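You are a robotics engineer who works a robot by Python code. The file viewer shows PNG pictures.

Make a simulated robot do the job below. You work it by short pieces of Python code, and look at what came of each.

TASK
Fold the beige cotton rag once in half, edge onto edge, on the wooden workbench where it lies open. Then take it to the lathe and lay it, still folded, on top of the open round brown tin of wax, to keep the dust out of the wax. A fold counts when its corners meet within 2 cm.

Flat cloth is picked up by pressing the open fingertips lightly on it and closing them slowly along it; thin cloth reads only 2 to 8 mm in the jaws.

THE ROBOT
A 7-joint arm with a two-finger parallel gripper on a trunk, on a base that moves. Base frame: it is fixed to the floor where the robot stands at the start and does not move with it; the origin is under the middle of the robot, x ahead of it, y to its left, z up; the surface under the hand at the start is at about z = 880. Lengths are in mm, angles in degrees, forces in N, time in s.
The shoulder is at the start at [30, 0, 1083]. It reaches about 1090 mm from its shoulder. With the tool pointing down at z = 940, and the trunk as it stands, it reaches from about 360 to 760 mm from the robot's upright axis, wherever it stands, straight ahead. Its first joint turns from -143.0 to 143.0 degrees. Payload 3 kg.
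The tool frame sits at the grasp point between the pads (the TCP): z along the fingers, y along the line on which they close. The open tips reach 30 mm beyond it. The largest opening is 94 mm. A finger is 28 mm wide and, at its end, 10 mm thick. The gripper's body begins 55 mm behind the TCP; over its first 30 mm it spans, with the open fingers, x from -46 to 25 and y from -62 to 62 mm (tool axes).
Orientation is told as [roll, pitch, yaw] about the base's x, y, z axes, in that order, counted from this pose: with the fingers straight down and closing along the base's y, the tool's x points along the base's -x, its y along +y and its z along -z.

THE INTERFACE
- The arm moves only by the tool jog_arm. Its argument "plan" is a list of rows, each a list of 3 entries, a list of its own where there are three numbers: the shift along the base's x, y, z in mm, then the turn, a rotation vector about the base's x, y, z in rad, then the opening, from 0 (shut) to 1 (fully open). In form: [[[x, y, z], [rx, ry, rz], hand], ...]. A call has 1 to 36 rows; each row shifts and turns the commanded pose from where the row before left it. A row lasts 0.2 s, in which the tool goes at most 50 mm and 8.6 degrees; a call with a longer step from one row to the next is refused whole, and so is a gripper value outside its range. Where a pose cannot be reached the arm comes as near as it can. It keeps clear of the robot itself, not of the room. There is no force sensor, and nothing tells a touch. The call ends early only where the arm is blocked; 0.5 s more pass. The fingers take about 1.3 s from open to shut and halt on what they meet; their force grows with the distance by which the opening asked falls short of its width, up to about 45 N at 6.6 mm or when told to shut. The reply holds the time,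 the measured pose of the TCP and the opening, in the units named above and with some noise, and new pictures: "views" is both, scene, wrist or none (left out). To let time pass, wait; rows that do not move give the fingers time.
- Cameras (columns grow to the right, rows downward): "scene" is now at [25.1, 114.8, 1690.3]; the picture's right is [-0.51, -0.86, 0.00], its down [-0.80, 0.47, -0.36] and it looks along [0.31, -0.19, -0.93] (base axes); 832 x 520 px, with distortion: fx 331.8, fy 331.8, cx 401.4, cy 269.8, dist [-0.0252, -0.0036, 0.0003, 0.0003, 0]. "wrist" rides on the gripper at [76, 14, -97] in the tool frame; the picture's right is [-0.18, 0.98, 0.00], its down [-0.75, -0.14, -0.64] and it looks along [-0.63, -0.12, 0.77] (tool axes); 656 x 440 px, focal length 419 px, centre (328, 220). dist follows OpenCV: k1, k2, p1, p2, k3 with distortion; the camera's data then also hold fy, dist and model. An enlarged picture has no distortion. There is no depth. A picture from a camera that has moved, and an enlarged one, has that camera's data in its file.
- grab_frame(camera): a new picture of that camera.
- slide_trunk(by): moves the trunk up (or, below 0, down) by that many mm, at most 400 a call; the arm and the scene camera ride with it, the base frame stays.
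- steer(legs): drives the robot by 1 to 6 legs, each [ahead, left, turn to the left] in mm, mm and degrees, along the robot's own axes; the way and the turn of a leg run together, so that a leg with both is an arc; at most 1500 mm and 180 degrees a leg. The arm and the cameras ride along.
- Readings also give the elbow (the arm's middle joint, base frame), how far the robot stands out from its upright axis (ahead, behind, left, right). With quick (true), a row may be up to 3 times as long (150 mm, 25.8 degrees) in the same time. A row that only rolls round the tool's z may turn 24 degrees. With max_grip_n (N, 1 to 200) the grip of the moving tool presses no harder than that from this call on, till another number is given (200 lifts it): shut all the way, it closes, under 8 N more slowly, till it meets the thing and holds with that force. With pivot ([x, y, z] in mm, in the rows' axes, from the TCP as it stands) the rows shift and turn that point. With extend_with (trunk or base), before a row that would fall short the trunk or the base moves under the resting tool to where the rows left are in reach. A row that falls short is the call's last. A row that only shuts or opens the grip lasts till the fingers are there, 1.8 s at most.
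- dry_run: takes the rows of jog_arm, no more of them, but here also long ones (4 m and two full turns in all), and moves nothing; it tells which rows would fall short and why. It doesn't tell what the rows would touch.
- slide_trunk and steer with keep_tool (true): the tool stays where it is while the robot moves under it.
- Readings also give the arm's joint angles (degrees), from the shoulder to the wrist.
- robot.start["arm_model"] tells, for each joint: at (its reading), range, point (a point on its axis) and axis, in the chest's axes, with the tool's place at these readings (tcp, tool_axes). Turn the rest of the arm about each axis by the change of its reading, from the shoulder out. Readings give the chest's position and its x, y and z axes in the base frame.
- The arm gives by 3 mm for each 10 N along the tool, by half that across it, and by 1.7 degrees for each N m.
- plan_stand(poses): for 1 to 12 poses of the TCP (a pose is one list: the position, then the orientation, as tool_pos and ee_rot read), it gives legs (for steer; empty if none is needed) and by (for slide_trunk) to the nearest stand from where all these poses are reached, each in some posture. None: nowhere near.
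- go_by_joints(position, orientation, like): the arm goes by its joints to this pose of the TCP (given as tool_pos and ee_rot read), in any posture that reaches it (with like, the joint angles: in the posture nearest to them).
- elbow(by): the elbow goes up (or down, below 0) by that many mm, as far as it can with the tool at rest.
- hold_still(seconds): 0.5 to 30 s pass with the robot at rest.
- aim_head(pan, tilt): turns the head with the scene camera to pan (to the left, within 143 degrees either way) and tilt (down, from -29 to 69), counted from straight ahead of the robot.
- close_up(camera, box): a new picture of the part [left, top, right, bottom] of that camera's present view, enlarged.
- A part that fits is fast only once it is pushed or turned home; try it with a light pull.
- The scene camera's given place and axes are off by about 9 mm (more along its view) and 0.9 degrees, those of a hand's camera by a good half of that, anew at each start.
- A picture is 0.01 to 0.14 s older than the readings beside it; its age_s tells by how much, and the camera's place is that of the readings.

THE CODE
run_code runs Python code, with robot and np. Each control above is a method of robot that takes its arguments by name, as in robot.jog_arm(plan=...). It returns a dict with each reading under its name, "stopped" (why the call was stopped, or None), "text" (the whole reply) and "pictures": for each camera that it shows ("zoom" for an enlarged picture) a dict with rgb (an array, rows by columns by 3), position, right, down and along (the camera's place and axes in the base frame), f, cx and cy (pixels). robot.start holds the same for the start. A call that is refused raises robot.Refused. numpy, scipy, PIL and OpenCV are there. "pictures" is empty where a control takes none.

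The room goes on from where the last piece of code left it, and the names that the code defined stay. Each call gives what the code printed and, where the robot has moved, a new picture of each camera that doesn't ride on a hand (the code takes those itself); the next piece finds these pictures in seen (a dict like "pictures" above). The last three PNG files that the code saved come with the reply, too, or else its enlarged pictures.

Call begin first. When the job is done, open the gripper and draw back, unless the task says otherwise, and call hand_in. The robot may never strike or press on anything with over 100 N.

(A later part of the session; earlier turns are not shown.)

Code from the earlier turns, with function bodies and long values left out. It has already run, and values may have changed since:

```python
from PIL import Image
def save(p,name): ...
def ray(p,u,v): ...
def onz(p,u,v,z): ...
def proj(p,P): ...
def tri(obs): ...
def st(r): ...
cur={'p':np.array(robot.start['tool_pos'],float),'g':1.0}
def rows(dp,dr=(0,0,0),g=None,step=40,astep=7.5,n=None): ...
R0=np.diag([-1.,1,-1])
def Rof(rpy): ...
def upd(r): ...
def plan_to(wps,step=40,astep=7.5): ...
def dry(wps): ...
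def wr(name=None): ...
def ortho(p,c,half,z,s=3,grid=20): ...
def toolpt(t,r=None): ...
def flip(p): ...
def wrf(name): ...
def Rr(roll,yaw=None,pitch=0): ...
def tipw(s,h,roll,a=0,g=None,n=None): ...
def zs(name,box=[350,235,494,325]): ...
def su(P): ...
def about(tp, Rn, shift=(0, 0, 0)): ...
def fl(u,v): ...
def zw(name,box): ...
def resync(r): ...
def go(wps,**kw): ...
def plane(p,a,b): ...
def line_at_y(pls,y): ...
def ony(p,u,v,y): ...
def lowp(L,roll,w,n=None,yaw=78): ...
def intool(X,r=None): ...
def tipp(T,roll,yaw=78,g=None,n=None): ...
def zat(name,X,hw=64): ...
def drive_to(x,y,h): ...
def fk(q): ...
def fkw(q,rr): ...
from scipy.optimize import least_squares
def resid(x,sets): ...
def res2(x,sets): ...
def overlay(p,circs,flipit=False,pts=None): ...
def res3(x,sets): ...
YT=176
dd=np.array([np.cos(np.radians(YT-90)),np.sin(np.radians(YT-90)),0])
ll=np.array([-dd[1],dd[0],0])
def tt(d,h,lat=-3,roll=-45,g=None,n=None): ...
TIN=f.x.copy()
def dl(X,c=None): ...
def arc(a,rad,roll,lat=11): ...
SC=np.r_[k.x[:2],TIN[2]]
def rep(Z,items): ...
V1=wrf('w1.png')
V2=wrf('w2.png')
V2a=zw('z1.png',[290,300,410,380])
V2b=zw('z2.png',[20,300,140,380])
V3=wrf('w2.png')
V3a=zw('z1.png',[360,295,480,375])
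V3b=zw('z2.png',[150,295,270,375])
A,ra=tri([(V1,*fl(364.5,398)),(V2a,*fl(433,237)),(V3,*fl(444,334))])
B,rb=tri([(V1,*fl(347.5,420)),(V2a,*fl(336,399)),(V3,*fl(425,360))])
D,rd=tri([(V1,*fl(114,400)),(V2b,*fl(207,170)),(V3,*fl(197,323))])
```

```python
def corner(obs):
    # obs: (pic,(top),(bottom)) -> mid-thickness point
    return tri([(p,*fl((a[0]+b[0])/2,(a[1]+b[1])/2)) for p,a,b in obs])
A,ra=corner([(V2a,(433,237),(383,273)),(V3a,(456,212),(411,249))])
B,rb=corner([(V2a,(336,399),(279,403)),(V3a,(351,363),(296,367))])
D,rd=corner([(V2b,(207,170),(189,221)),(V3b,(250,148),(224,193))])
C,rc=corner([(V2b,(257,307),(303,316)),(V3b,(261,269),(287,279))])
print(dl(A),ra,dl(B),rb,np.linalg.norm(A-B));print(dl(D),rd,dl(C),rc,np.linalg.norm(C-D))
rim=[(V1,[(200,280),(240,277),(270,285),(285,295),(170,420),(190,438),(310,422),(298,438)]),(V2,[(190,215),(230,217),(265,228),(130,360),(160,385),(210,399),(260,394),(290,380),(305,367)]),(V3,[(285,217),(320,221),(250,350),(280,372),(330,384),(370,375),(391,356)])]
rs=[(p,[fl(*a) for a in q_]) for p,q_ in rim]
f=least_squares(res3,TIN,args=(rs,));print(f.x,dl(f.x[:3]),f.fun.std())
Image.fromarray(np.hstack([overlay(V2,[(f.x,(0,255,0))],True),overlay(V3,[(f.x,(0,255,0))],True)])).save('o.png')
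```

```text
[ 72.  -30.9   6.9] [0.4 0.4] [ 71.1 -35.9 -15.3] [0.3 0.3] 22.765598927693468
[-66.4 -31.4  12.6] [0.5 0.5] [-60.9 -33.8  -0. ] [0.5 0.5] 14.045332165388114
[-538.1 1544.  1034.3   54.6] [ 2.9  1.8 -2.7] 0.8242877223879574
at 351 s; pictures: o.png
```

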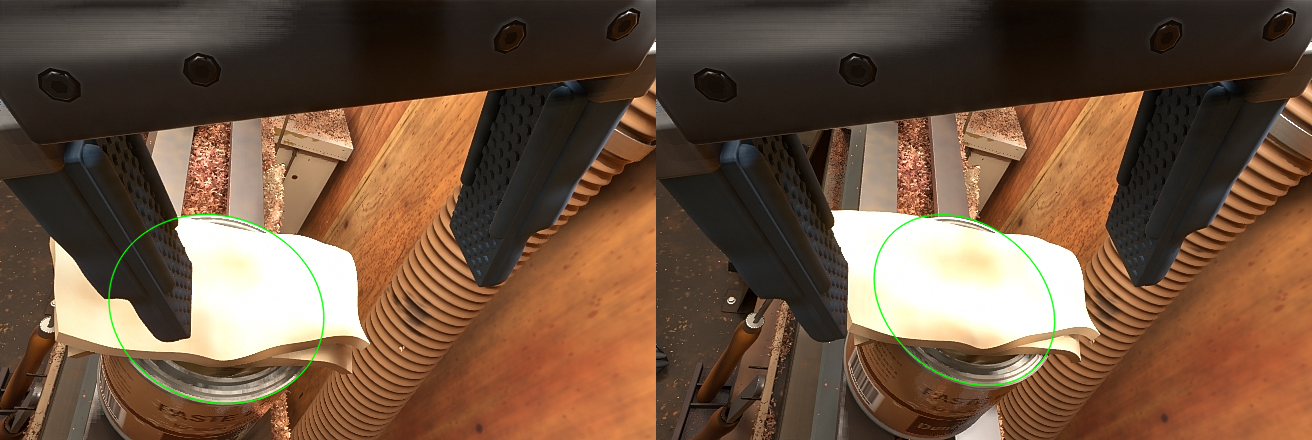

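```python
def L(d,h,lat=0): return TIN[:3]+dd*d+ll*lat+np.array([0,0,h])
r=go([tt(-110,110,lat=-15,roll=-50,g=1),lowp(L(-120,-14),-80,70,yaw=YT)],step=15,astep=4)
r=go([lowp(L(-75,-16),-80,70,yaw=YT)],step=8)
r=go([lowp(L(-61,-14),-80,70,yaw=YT),(None,None,None,2)],step=3)
print(dl(toolpt((0,35,30))))
W=wrf('w1.png')
Za=zat('z1.png',SC+[0,-20,0],36)
```

```text
cmd [-546.5 1397.9 1062.7] [-80.  -0. 176.] meas [-546.7, 1398.3, 1062.6] [-80.3, -0.2, 175.8] grip 69.7 t 354.5
cmd [-543.4 1442.8 1060.7] [-80.   0. 176.] meas [-544.5, 1442.4, 1060.8] [-80.1, -0.3, 175.8] grip 69.7 t 356.3
cmd [-542.4 1456.8 1062.7] [-80.   0. 176.] meas [-542.1, 1457.2, 1065.2] [-80.1, -0.2, 175.8] grip 69.7 t 357.8
[-60.5  -0.2 -11.4]
at 358 s; pictures: scene, w1.png, z1.png
```

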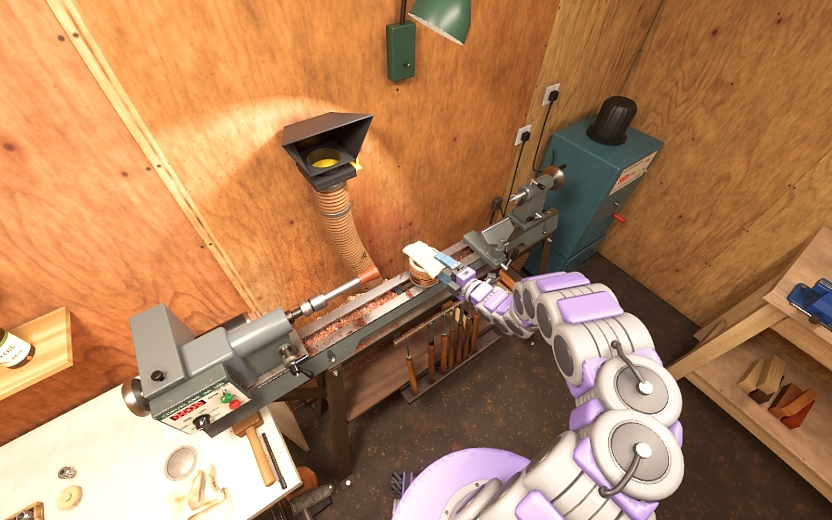

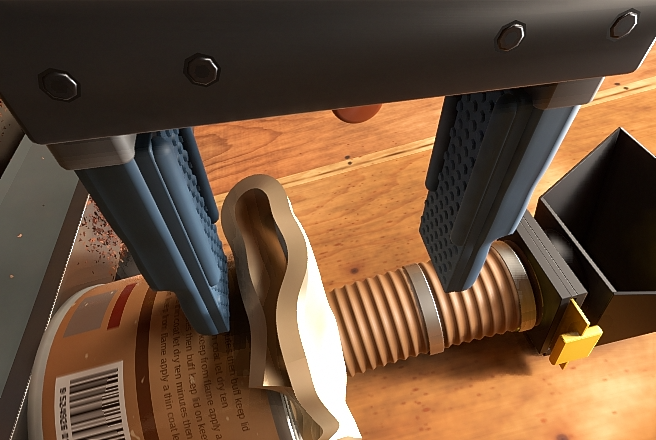

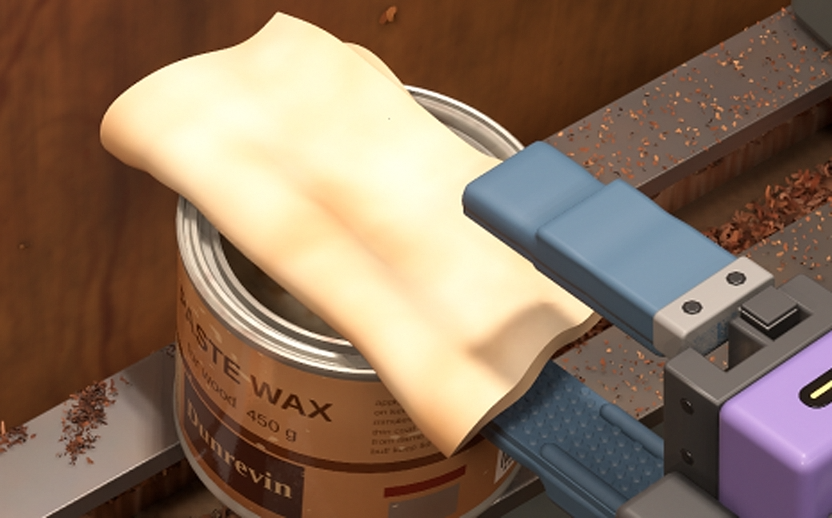

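```python
Z_before=zat('z1.png',SC+[0,0,10],36)
r=go([lowp(L(-60,0),-80,70,4,yaw=YT),lowp(L(-60,0),-80,9,10,yaw=YT),(None,None,0,1),(None,None,0,1)])
print(dl(toolpt((0,3,30))))
W=wrf('w1.png')
Za=zat('z1.png',SC+[0,0,10],36)
r=go([(cur['p']-dd*7+ll*1.5,None,None,5),(None,None,None,2)])
print(dl(toolpt((0,3,30))))
Zb=zat('z2.png',SC+[0,0,10],36)
```

```text
cmd [-542.7 1452.5 1046.6] [-80.   0. 176.] meas [-543.5, 1452.9, 1049.1] [-80.1, -0.1, 175.9] grip 4.3 t 361.6
[-59.4   0.8   4. ]
cmd [-544.7 1445.6 1046.6] [-80.   0. 176.] meas [-544.8, 1446.4, 1048.1] [-80.1, -0.1, 175.8] grip 4.3 t 363.1
[-65.9   1.6   3. ]
at 363 s; pictures: scene, w1.png, z1.png, z2.png
```

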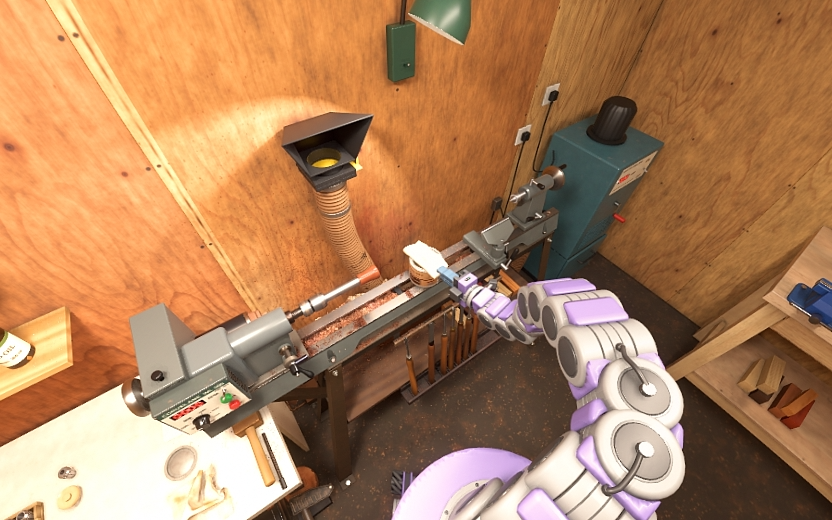

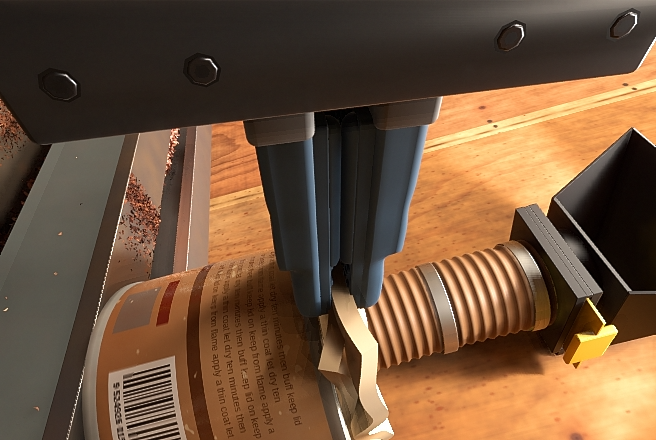

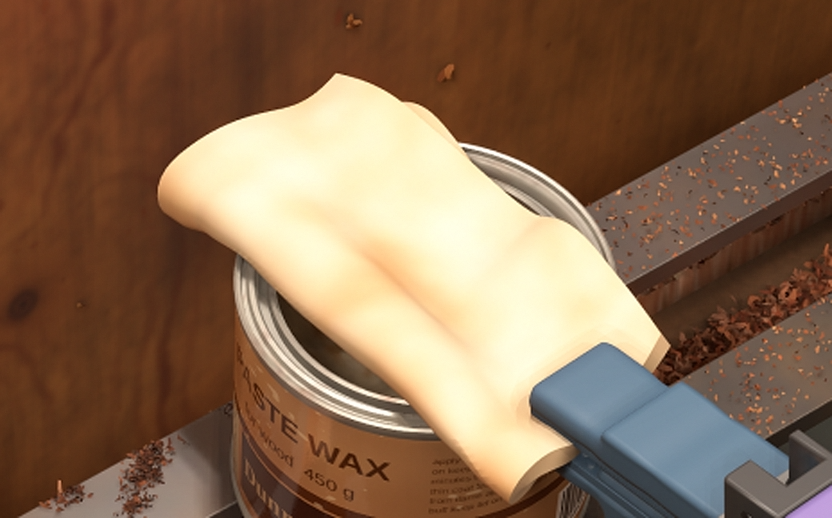

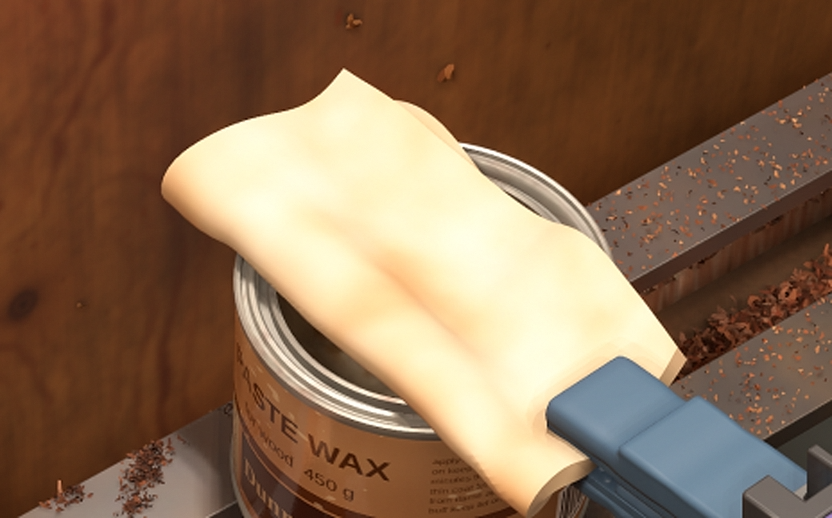

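```python
def release(roll=-80):
    Lp=cur['p']+cur['R']@R0@np.array([0,2,30])
    go([lowp(Lp,roll,40,6,yaw=YT),(None,None,None,1)])
    go([lowp(Lp-dd*1+[0,0,-22],roll,70,6,yaw=YT),lowp(Lp-dd*55+[0,0,-20],roll,94,6,yaw=YT)])
def inspect():
    global V2a,V2b,V3a,V3b,V2,V3
    go([tt(-130,110,lat=-10,roll=-60,g=1),tt(-20,120,lat=-30,roll=-30)],step=15,astep=4)
    go([tt(15,75,lat=-40,roll=-25)],step=10,astep=4);upd(robot.hold_still(seconds=1))
    V2=wr();V2a=zw('t.png',[290,300,410,380]);V2b=zw('t.png',[10,300,130,380])
    go([tt(-50,70,lat=-45,roll=-25)],step=10,astep=4);upd(robot.hold_still(seconds=1))
    V3=wr();V3a=zw('t.png',[380,290,500,370]);V3b=zw('t.png',[170,295,290,375])
    Image.fromarray(np.hstack([flip(V2),flip(V3)])).save('w1.png')
    Image.fromarray(np.hstack([flip(V2a),flip(V3a)])).save('z1.png')
    Image.fromarray(np.hstack([flip(V2b),flip(V3b)])).save('z2.png')
release();inspect()
```

```text
cmd [-544.5 1448.7 1064.4] [-80.   0. 176.] meas [-545.3, 1450.0, 1066.1] [-80.2, -0.2, 175.8] grip 39.8 t 364.6
cmd [-548.  1398.5 1071. ] [-80.   0. 176.] meas [-549.5, 1398.1, 1074.3] [-80.0, 0.0, 175.8] grip 93.8 t 367.5
cmd [-509. 1504. 1183.] [-30.   0. 176.] meas [-510.0, 1504.8, 1183.3] [-29.9, 0.1, 176.0] grip 93.8 t 371.2
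cmd [-496.5 1540.6 1139.2] [-25.   0. 176.] meas [-496.4, 1541.7, 1139.3] [-25.2, 0.1, 175.6] grip 93.8 t 373.5
cmd [-496.  1475.4 1134.2] [-25.   0. 176.] meas [-494.3, 1476.9, 1135.4] [-25.2, 0.1, 175.6] grip 93.8 t 376.4
at 377 s; pictures: scene, w1.png, z1.png, z2.png
```

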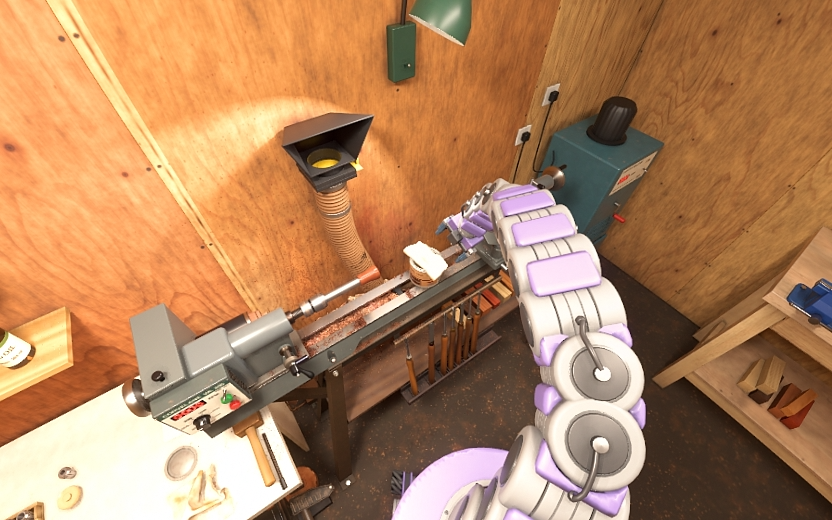

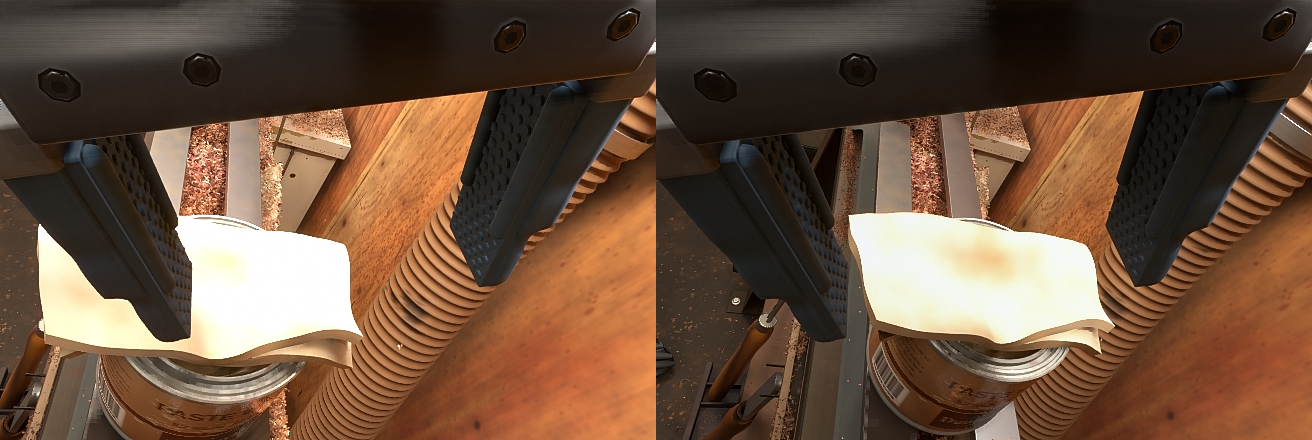

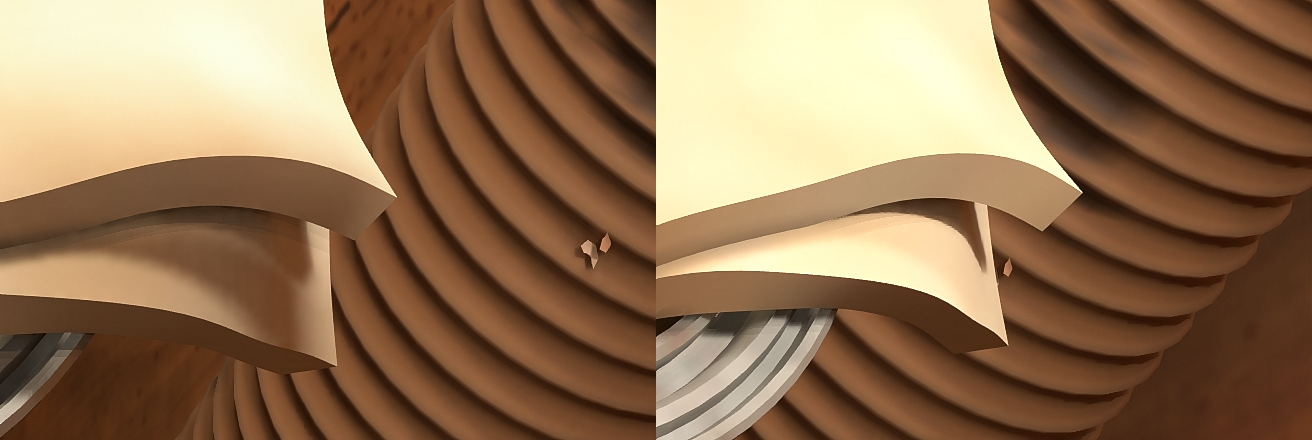

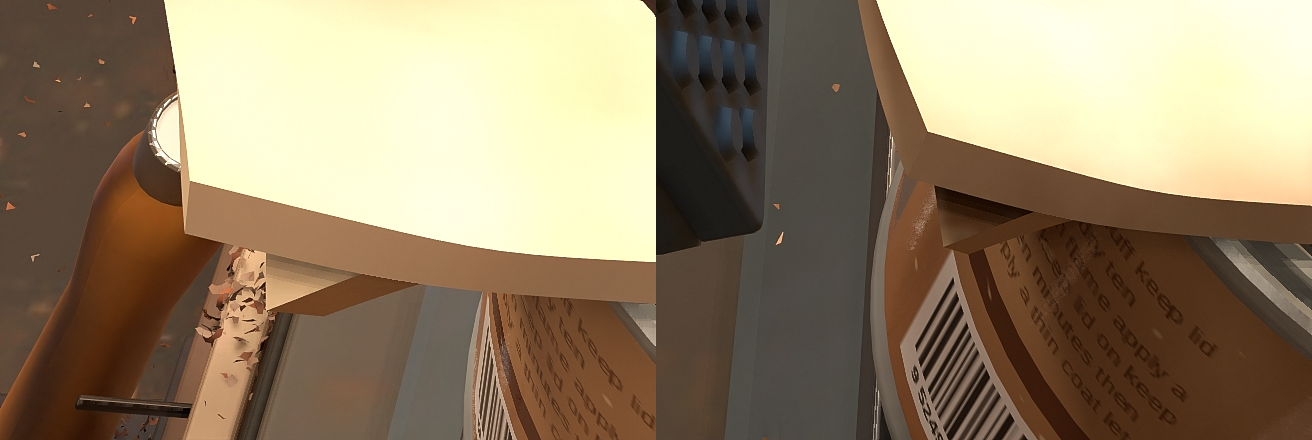

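```python
def gaps(a,b,d,c):
    out=[]
    for o,p1,p2 in [(a,V2a,V3a),(b,V2a,V3a),(d,V2b,V3b),(c,V2b,V3b)]:
        X,rr_=corner([(p1,o[0],o[1]),(p2,(o[2][0]-656,o[2][1]),(o[3][0]-656,o[3][1]))]);out.append(X);print(dl(X),rr_)
    print('far',np.linalg.norm(out[0]-out[1]).round(1),'near',np.linalg.norm(out[2]-out[3]).round(1))
gaps([(397,197),(355,240),(1083,192),(1043,231)],[(337,366),(288,374),(1008,346),(956,353)],[(190,181),(185,233),(928,131),(905,175)],[(268,309),(324,315),(944,246),(971,254)])
```

```text
[ 69.1 -28.5  10.7] [0.3 0.3]
[ 72.2 -34.  -11.4] [0.3 0.3]
[-69.4 -28.    7.2] [0.4 0.4]
[-62.4 -29.6  -6.6] [0.3 0.3]
far 23.0 near 15.5
at 377 s; pictures: none, as the robot has not moved
```

```python
def regrip(lat=0,d=-60,h=0):
    go([tt(-110,110,lat=-15,roll=-50,g=1),lowp(L(-125,-20,lat),-80,70,yaw=YT)],step=15,astep=4)
    go([lowp(L(-80,-24,lat),-80,70,yaw=YT)],step=8)
    go([lowp(L(d-1,-22,lat),-80,70,yaw=YT),(None,None,None,1)],step=4)
    go([lowp(L(d,h,lat),-80,70,6,yaw=YT),lowp(L(d,h,lat),-80,9,10,yaw=YT),(None,None,0,1),(None,None,0,1)])
regrip(lat=0,d=-61)
r=go([(cur['p']-dd*8+ll*2,None,None,5),(None,None,None,2)])
print(dl(toolpt((0,3,30))))
release()
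Zb=zat('t.png',SC+[0,0,10],36)
inspect()
```

```text
cmd [-546.9 1392.9 1056.7] [-80.  -0. 176.] meas [-547.9, 1394.2, 1057.5] [-79.9, -0.3, 175.9] grip 70.0 t 381.4
cmd [-543.7 1437.8 1052.7] [-80.   0. 176.] meas [-545.0, 1437.1, 1054.1] [-79.9, -0.3, 175.9] grip 70.0 t 383.0
cmd [-542.5 1455.8 1054.7] [-80.   0. 176.] meas [-543.1, 1457.3, 1057.1] [-79.9, -0.3, 175.9] grip 70.0 t 384.4
cmd [-542.8 1451.5 1046.6] [-80.   0. 176.] meas [-543.9, 1454.1, 1047.7] [-80.1, -0.3, 175.6] grip 4.7 t 388.5
cmd [-545.3 1443.6 1046.6] [-80.   0. 176.] meas [-545.7, 1444.6, 1047.6] [-80.0, -0.4, 175.8] grip 4.7 t 390.0
[-67.8   2.4   2.4]
cmd [-545.1 1446.8 1064.4] [-80.   0. 176.] meas [-545.0, 1449.8, 1064.6] [-80.1, -0.1, 175.7] grip 40.4 t 391.6
cmd [-548.6 1396.6 1071. ] [-80.   0. 176.] meas [-548.9, 1399.2, 1074.2] [-79.9, -0.5, 175.8] grip 94.1 t 394.6
cmd [-509. 1504. 1183.] [-30.   0. 176.] meas [-506.9, 1507.7, 1184.1] [-29.8, 0.0, 175.6] grip 94.1 t 398.2
cmd [-496.5 1540.6 1139.2] [-25.   0. 176.] meas [-495.4, 1542.9, 1141.0] [-25.1, 0.0, 175.8] grip 94.1 t 400.5
cmd [-496.  1475.4 1134.2] [-25.   0. 176.] meas [-494.5, 1479.3, 1134.9] [-25.1, -0.2, 175.9] grip 94.1 t 403.3
at 404 s; pictures: scene, w1.png, z1.png, z2.png
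```

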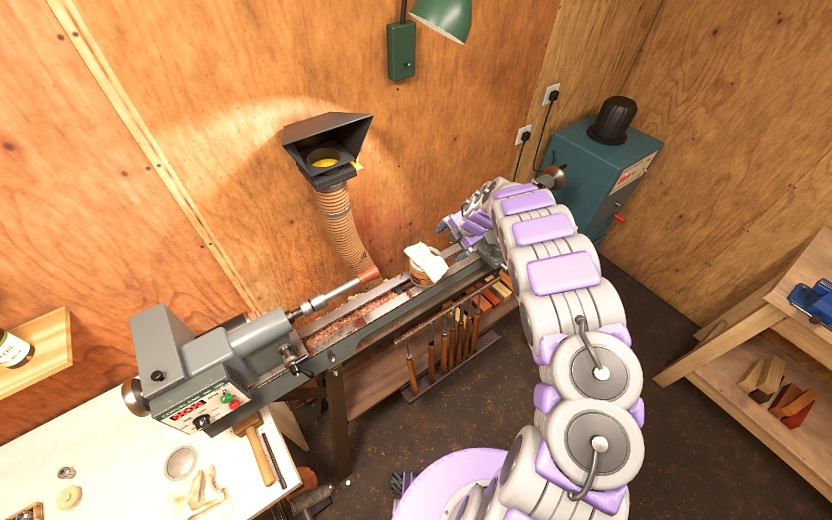

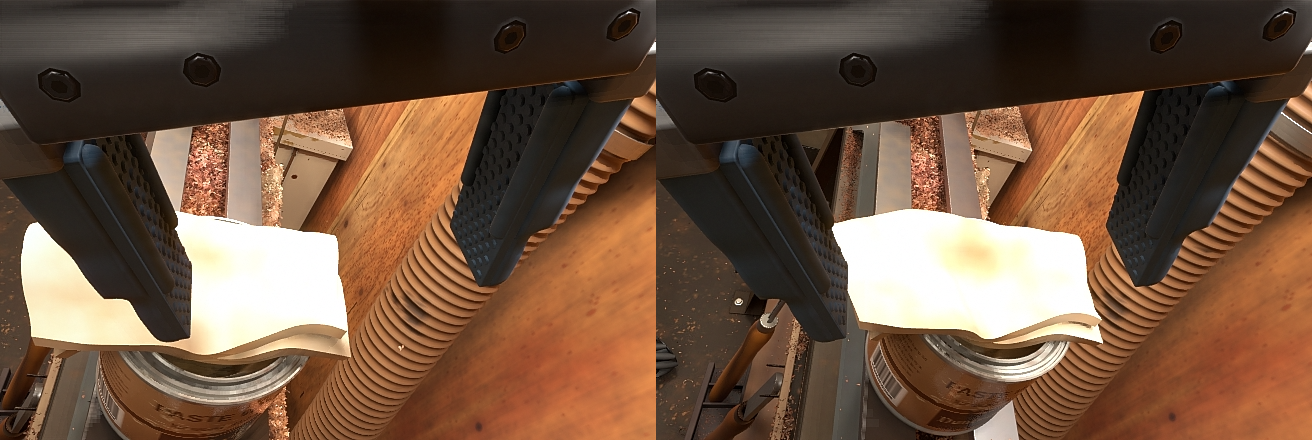

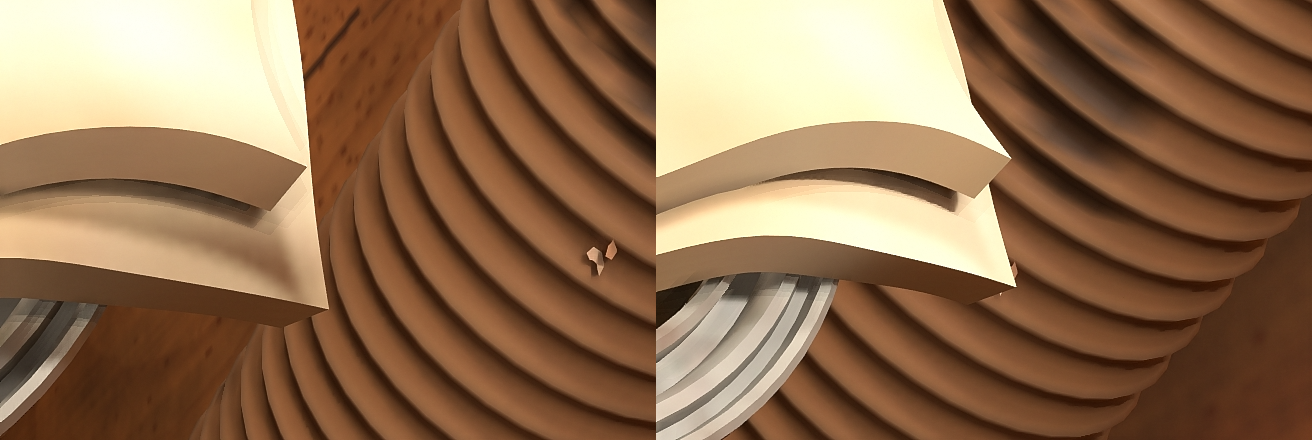

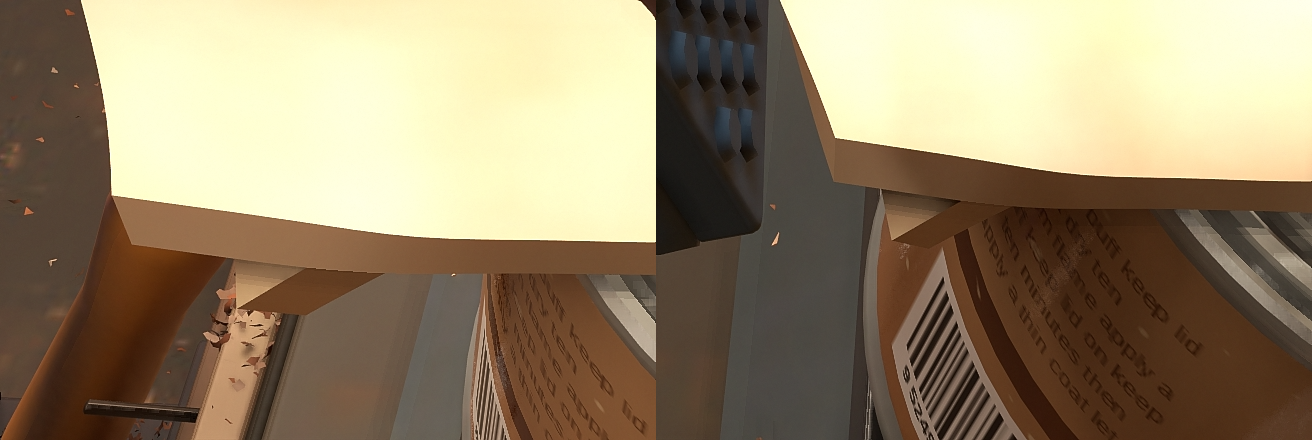

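```python
gaps([(307,167),(271,211),(1012,158),(975,198)],[(329,309),(284,327),(1017,287),(972,305)],[(111,195),(132,245),(835,138),(834,181)],[(238,309),(303,315),(894,240),(935,247)])
Zb=zat('z1.png',SC+[0,0,10],36)
```

```text
[ 56.4 -30.2  17.8] [0.3 0.3]
[ 62.9 -36.9   5.3] [0.3 0.3]
[-73.  -30.7   8.3] [0.3 0.3]
[-63.9 -32.2  -2.9] [0.4 0.4]
far 15.6 near 14.6
at 404 s; pictures: z1.png
```

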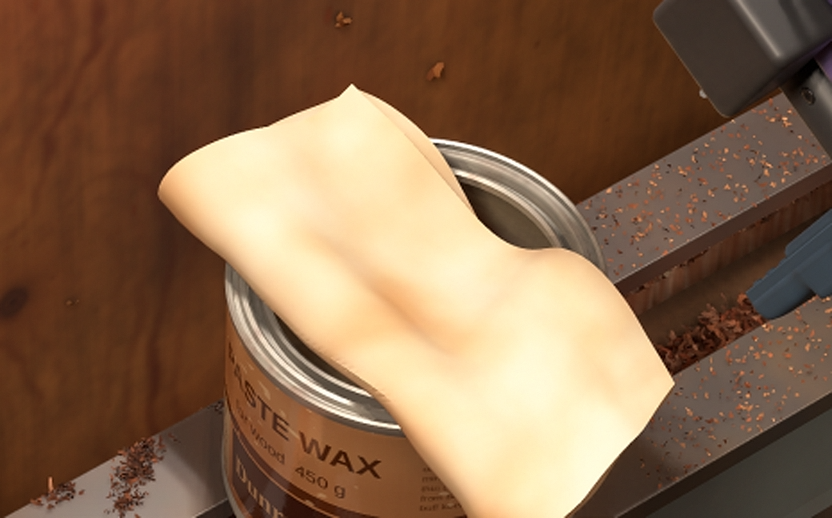

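```python
Va=wr()
upd(robot.hold_still(seconds=20))
Vb=wr();Zc=zat('t.png',SC+[0,0,10],36)
Image.fromarray(np.hstack([np.asarray(Zb['rgb']),np.asarray(Zc['rgb'])])).save('z1.png')
Image.fromarray(np.hstack([flip(Va)[180:,150:520],flip(Vb)[180:,150:520]])).resize((1480,520)).save('z2.png')
# camera above the tin: tool leaned so that the camera looks straight down
Rt=Rof([-15,32,YT]);cam=TIN[:3]+np.array([0,0,235])-dd*40
Pt=cam-Rt@R0@np.array([76,14,-97.]);print(Pt,dl(Pt))
print(dry([tt(-50,140,lat=-30,roll=-25),(Pt,Rt)]))
```

```text
[-553.3 1540.8 1155.3] [ -1.4  16.7 118.3]
would fall short: row 3 (row 3: joint 5 at its end (1 is at the shoulder); short by 28.0 mm and 10.0 degrees; another posture of the arm reaches the last pose; with extend_with the robot looks for a place from which the rows are in reach)
at 424 s; pictures: scene, t.png, z1.png, z2.png
```

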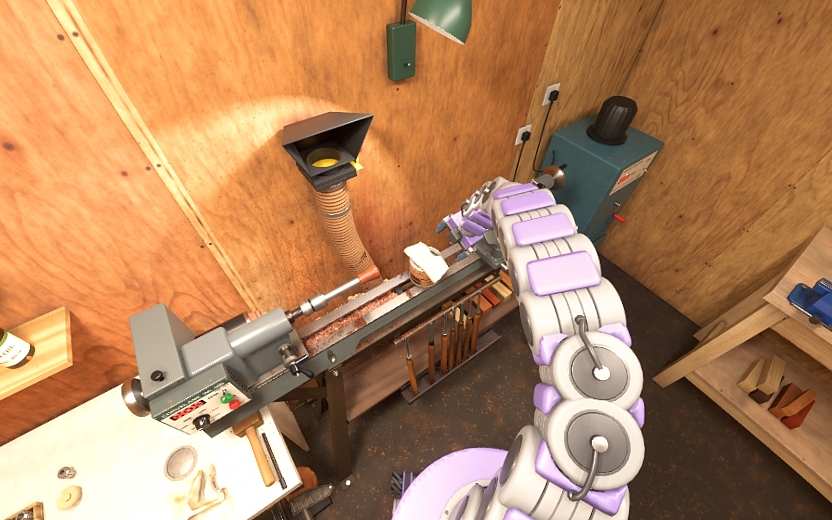

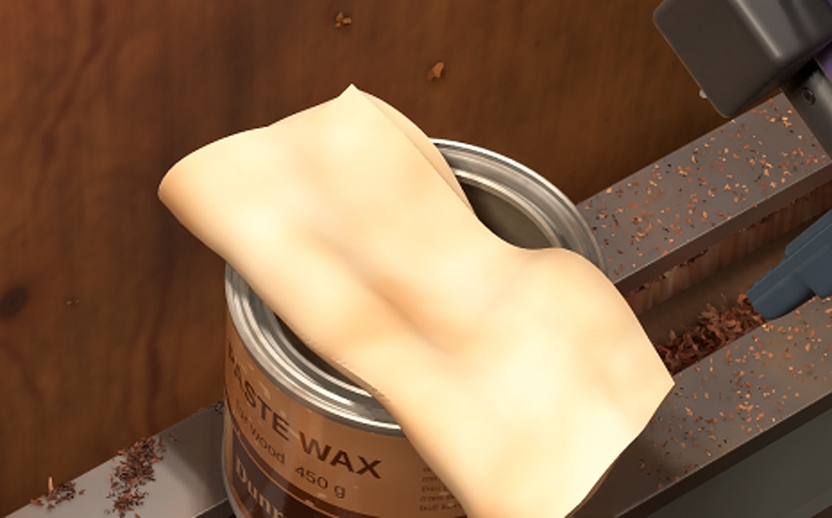

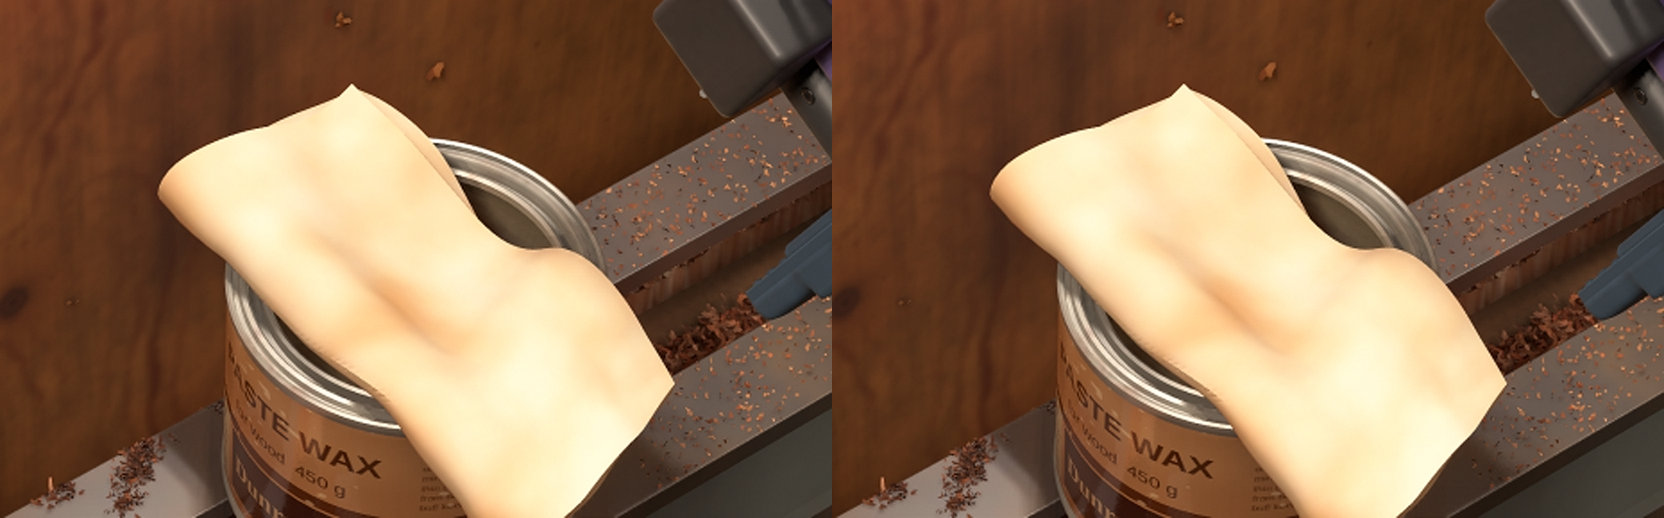

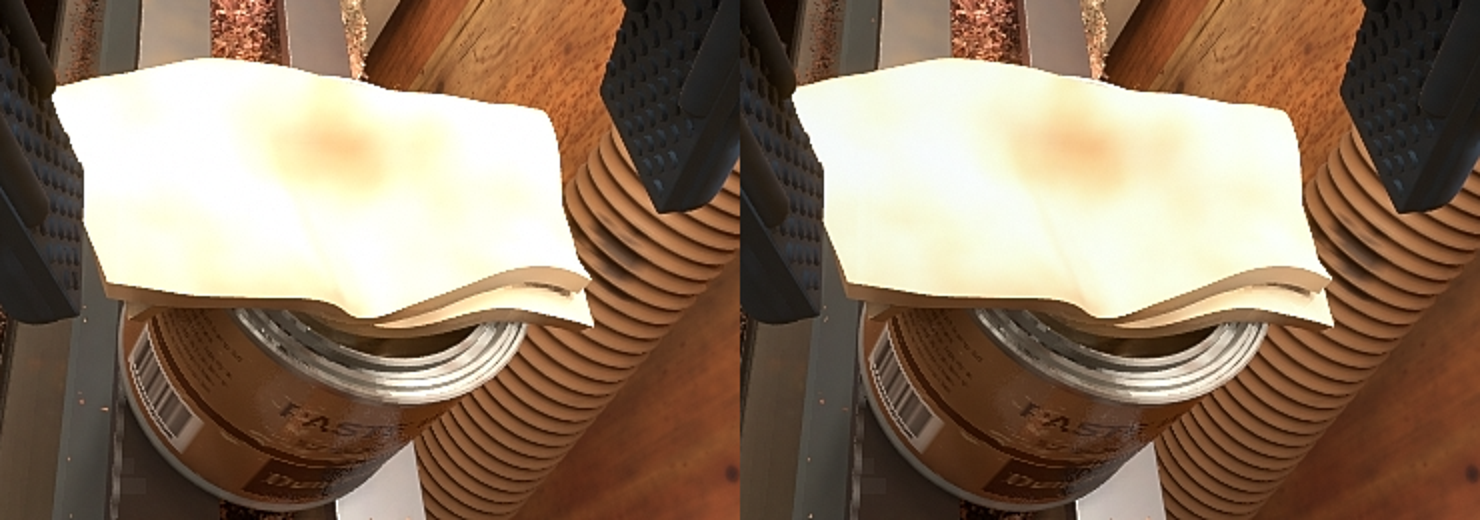

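```python
for roll,pit in [(-28,25),(-30,18),(-35,15)]:
    Rt=Rof([roll,pit,YT]);cam=TIN[:3]+np.array([0,0,250])-dd*90-ll*15
    Pt=cam-Rt@R0@np.array([76,14,-97.]);t=dry([tt(-50,140,lat=-30,roll=-25),(Pt,Rt)]);print(dl(Pt),t)
    if 'every' in t:break
r=go([tt(-50,140,lat=-30,roll=-25),(Pt,Rt)],step=12,astep=3);upd(robot.hold_still(seconds=1))
Vt=wrf('w1.png')
Image.fromarray(ortho(Vt,TIN[:2],100,1040,s=3.5,grid=0)).save('o.png')
```

```text
[-32.1  20.5 146.2] every row is in reach
cmd [-559.2 1510.4 1183.2] [-28.  25. 176.] meas [-558.9, 1514.1, 1186.1] [-28.0, 25.1, 175.7] grip 94.1 t 428.5
at 430 s; pictures: scene, w1.png, o.png
```

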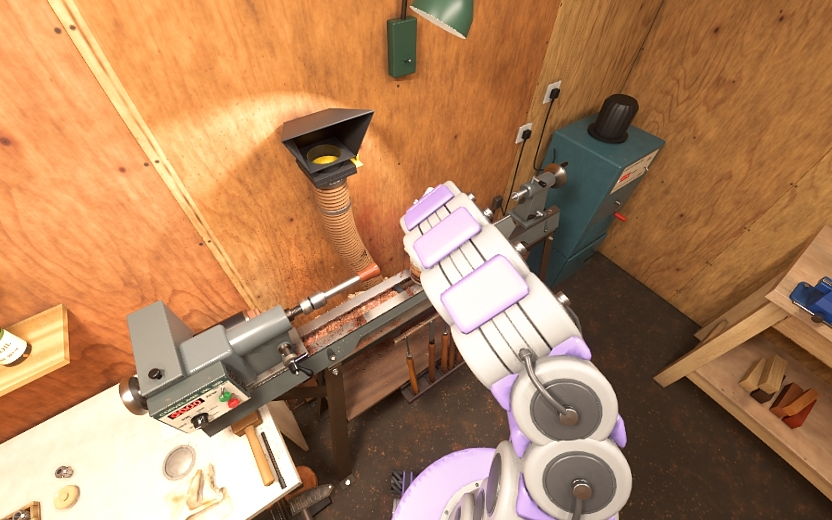

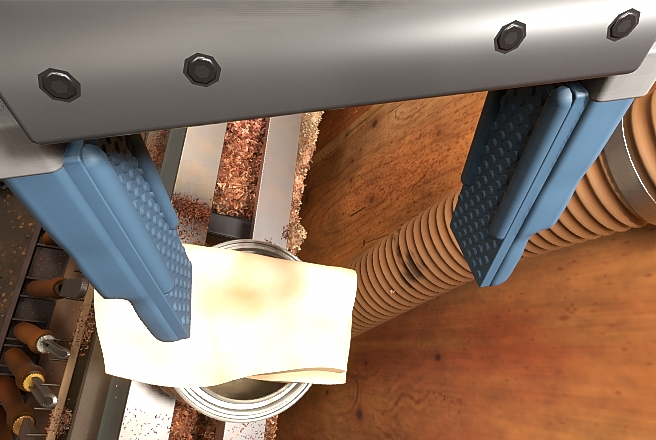

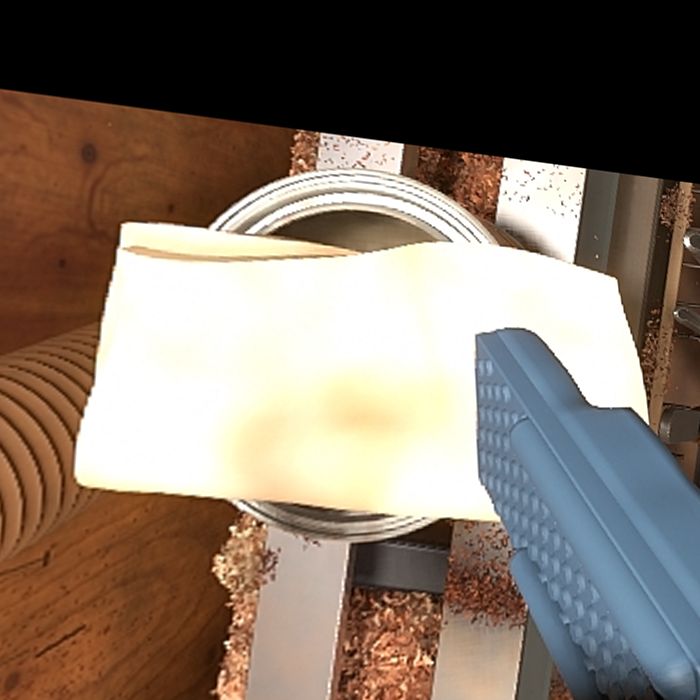

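```python
r=go([tt(-80,150,lat=-20,roll=-35,g=1),tt(-230,150,lat=-60,roll=-45,g=1)],step=15,astep=4);upd(robot.hold_still(seconds=3));st(cur['r'])
Zf=zat('z1.png',SC+[0,0,0],50)
o_=robot.aim_head(pan=-75,tilt=35)['pictures']['scene'];save(o_,'s1.png')
r=robot.aim_head(pan=5,tilt=52)
```

```text
cmd [-494.2 1286.2 1208.2] [-45.   0. 176.] meas [-493.6, 1289.0, 1210.1] [-44.6, -0.1, 175.8] grip 94.1 t 434.3
{'stopped': None, 'time_s': 437.3, 'tool_pos': [-493.6, 1288.9, 1210.2], 'ee_rot': [-44.6, -0.1, 175.8], 'grip_width': 94.1, 'joint angles': [27.9, 13.7, -1.8, 26.0, -103.8, -15.0, -39.9], 'elbow': [-624.0, 1071.3, 1570.1], 'robot x, y, heading': [-993.5, 938.3, 43.2], 'trunk travel left (down, up)': [-305.0, 85.0]}
at 441 s; pictures: scene, z1.png, s1.png
```

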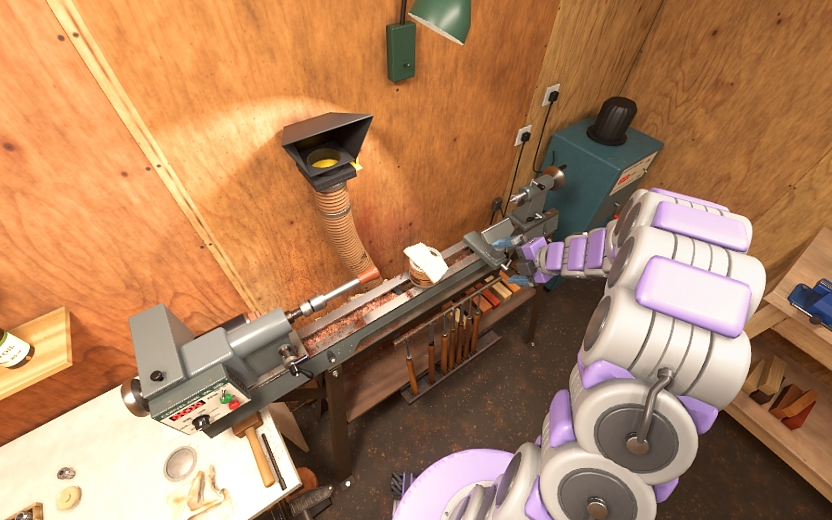

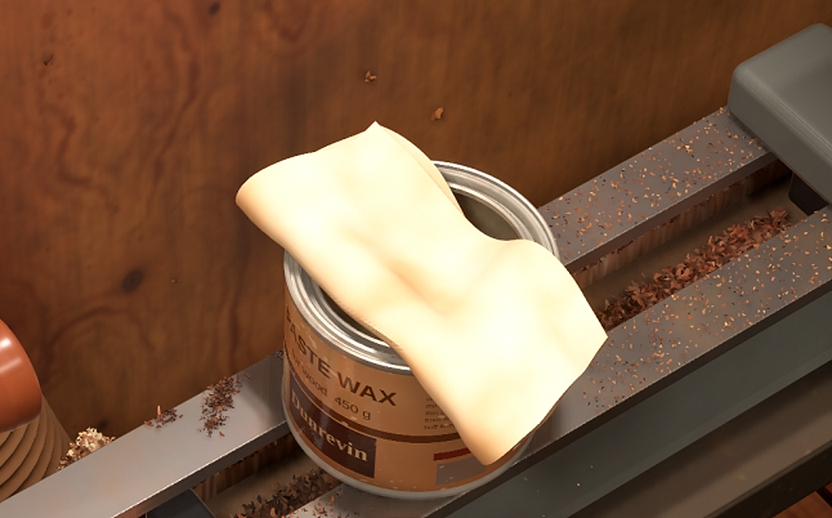

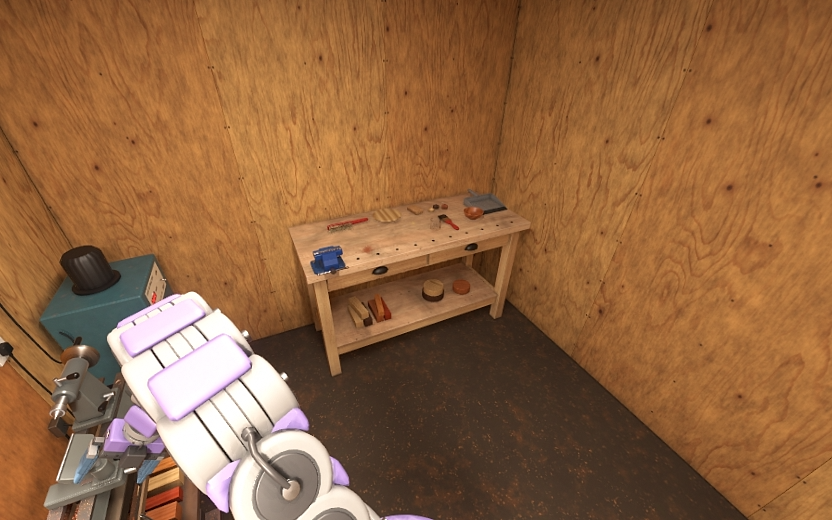

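Request:
hand_in()

```text
Handed in.
```

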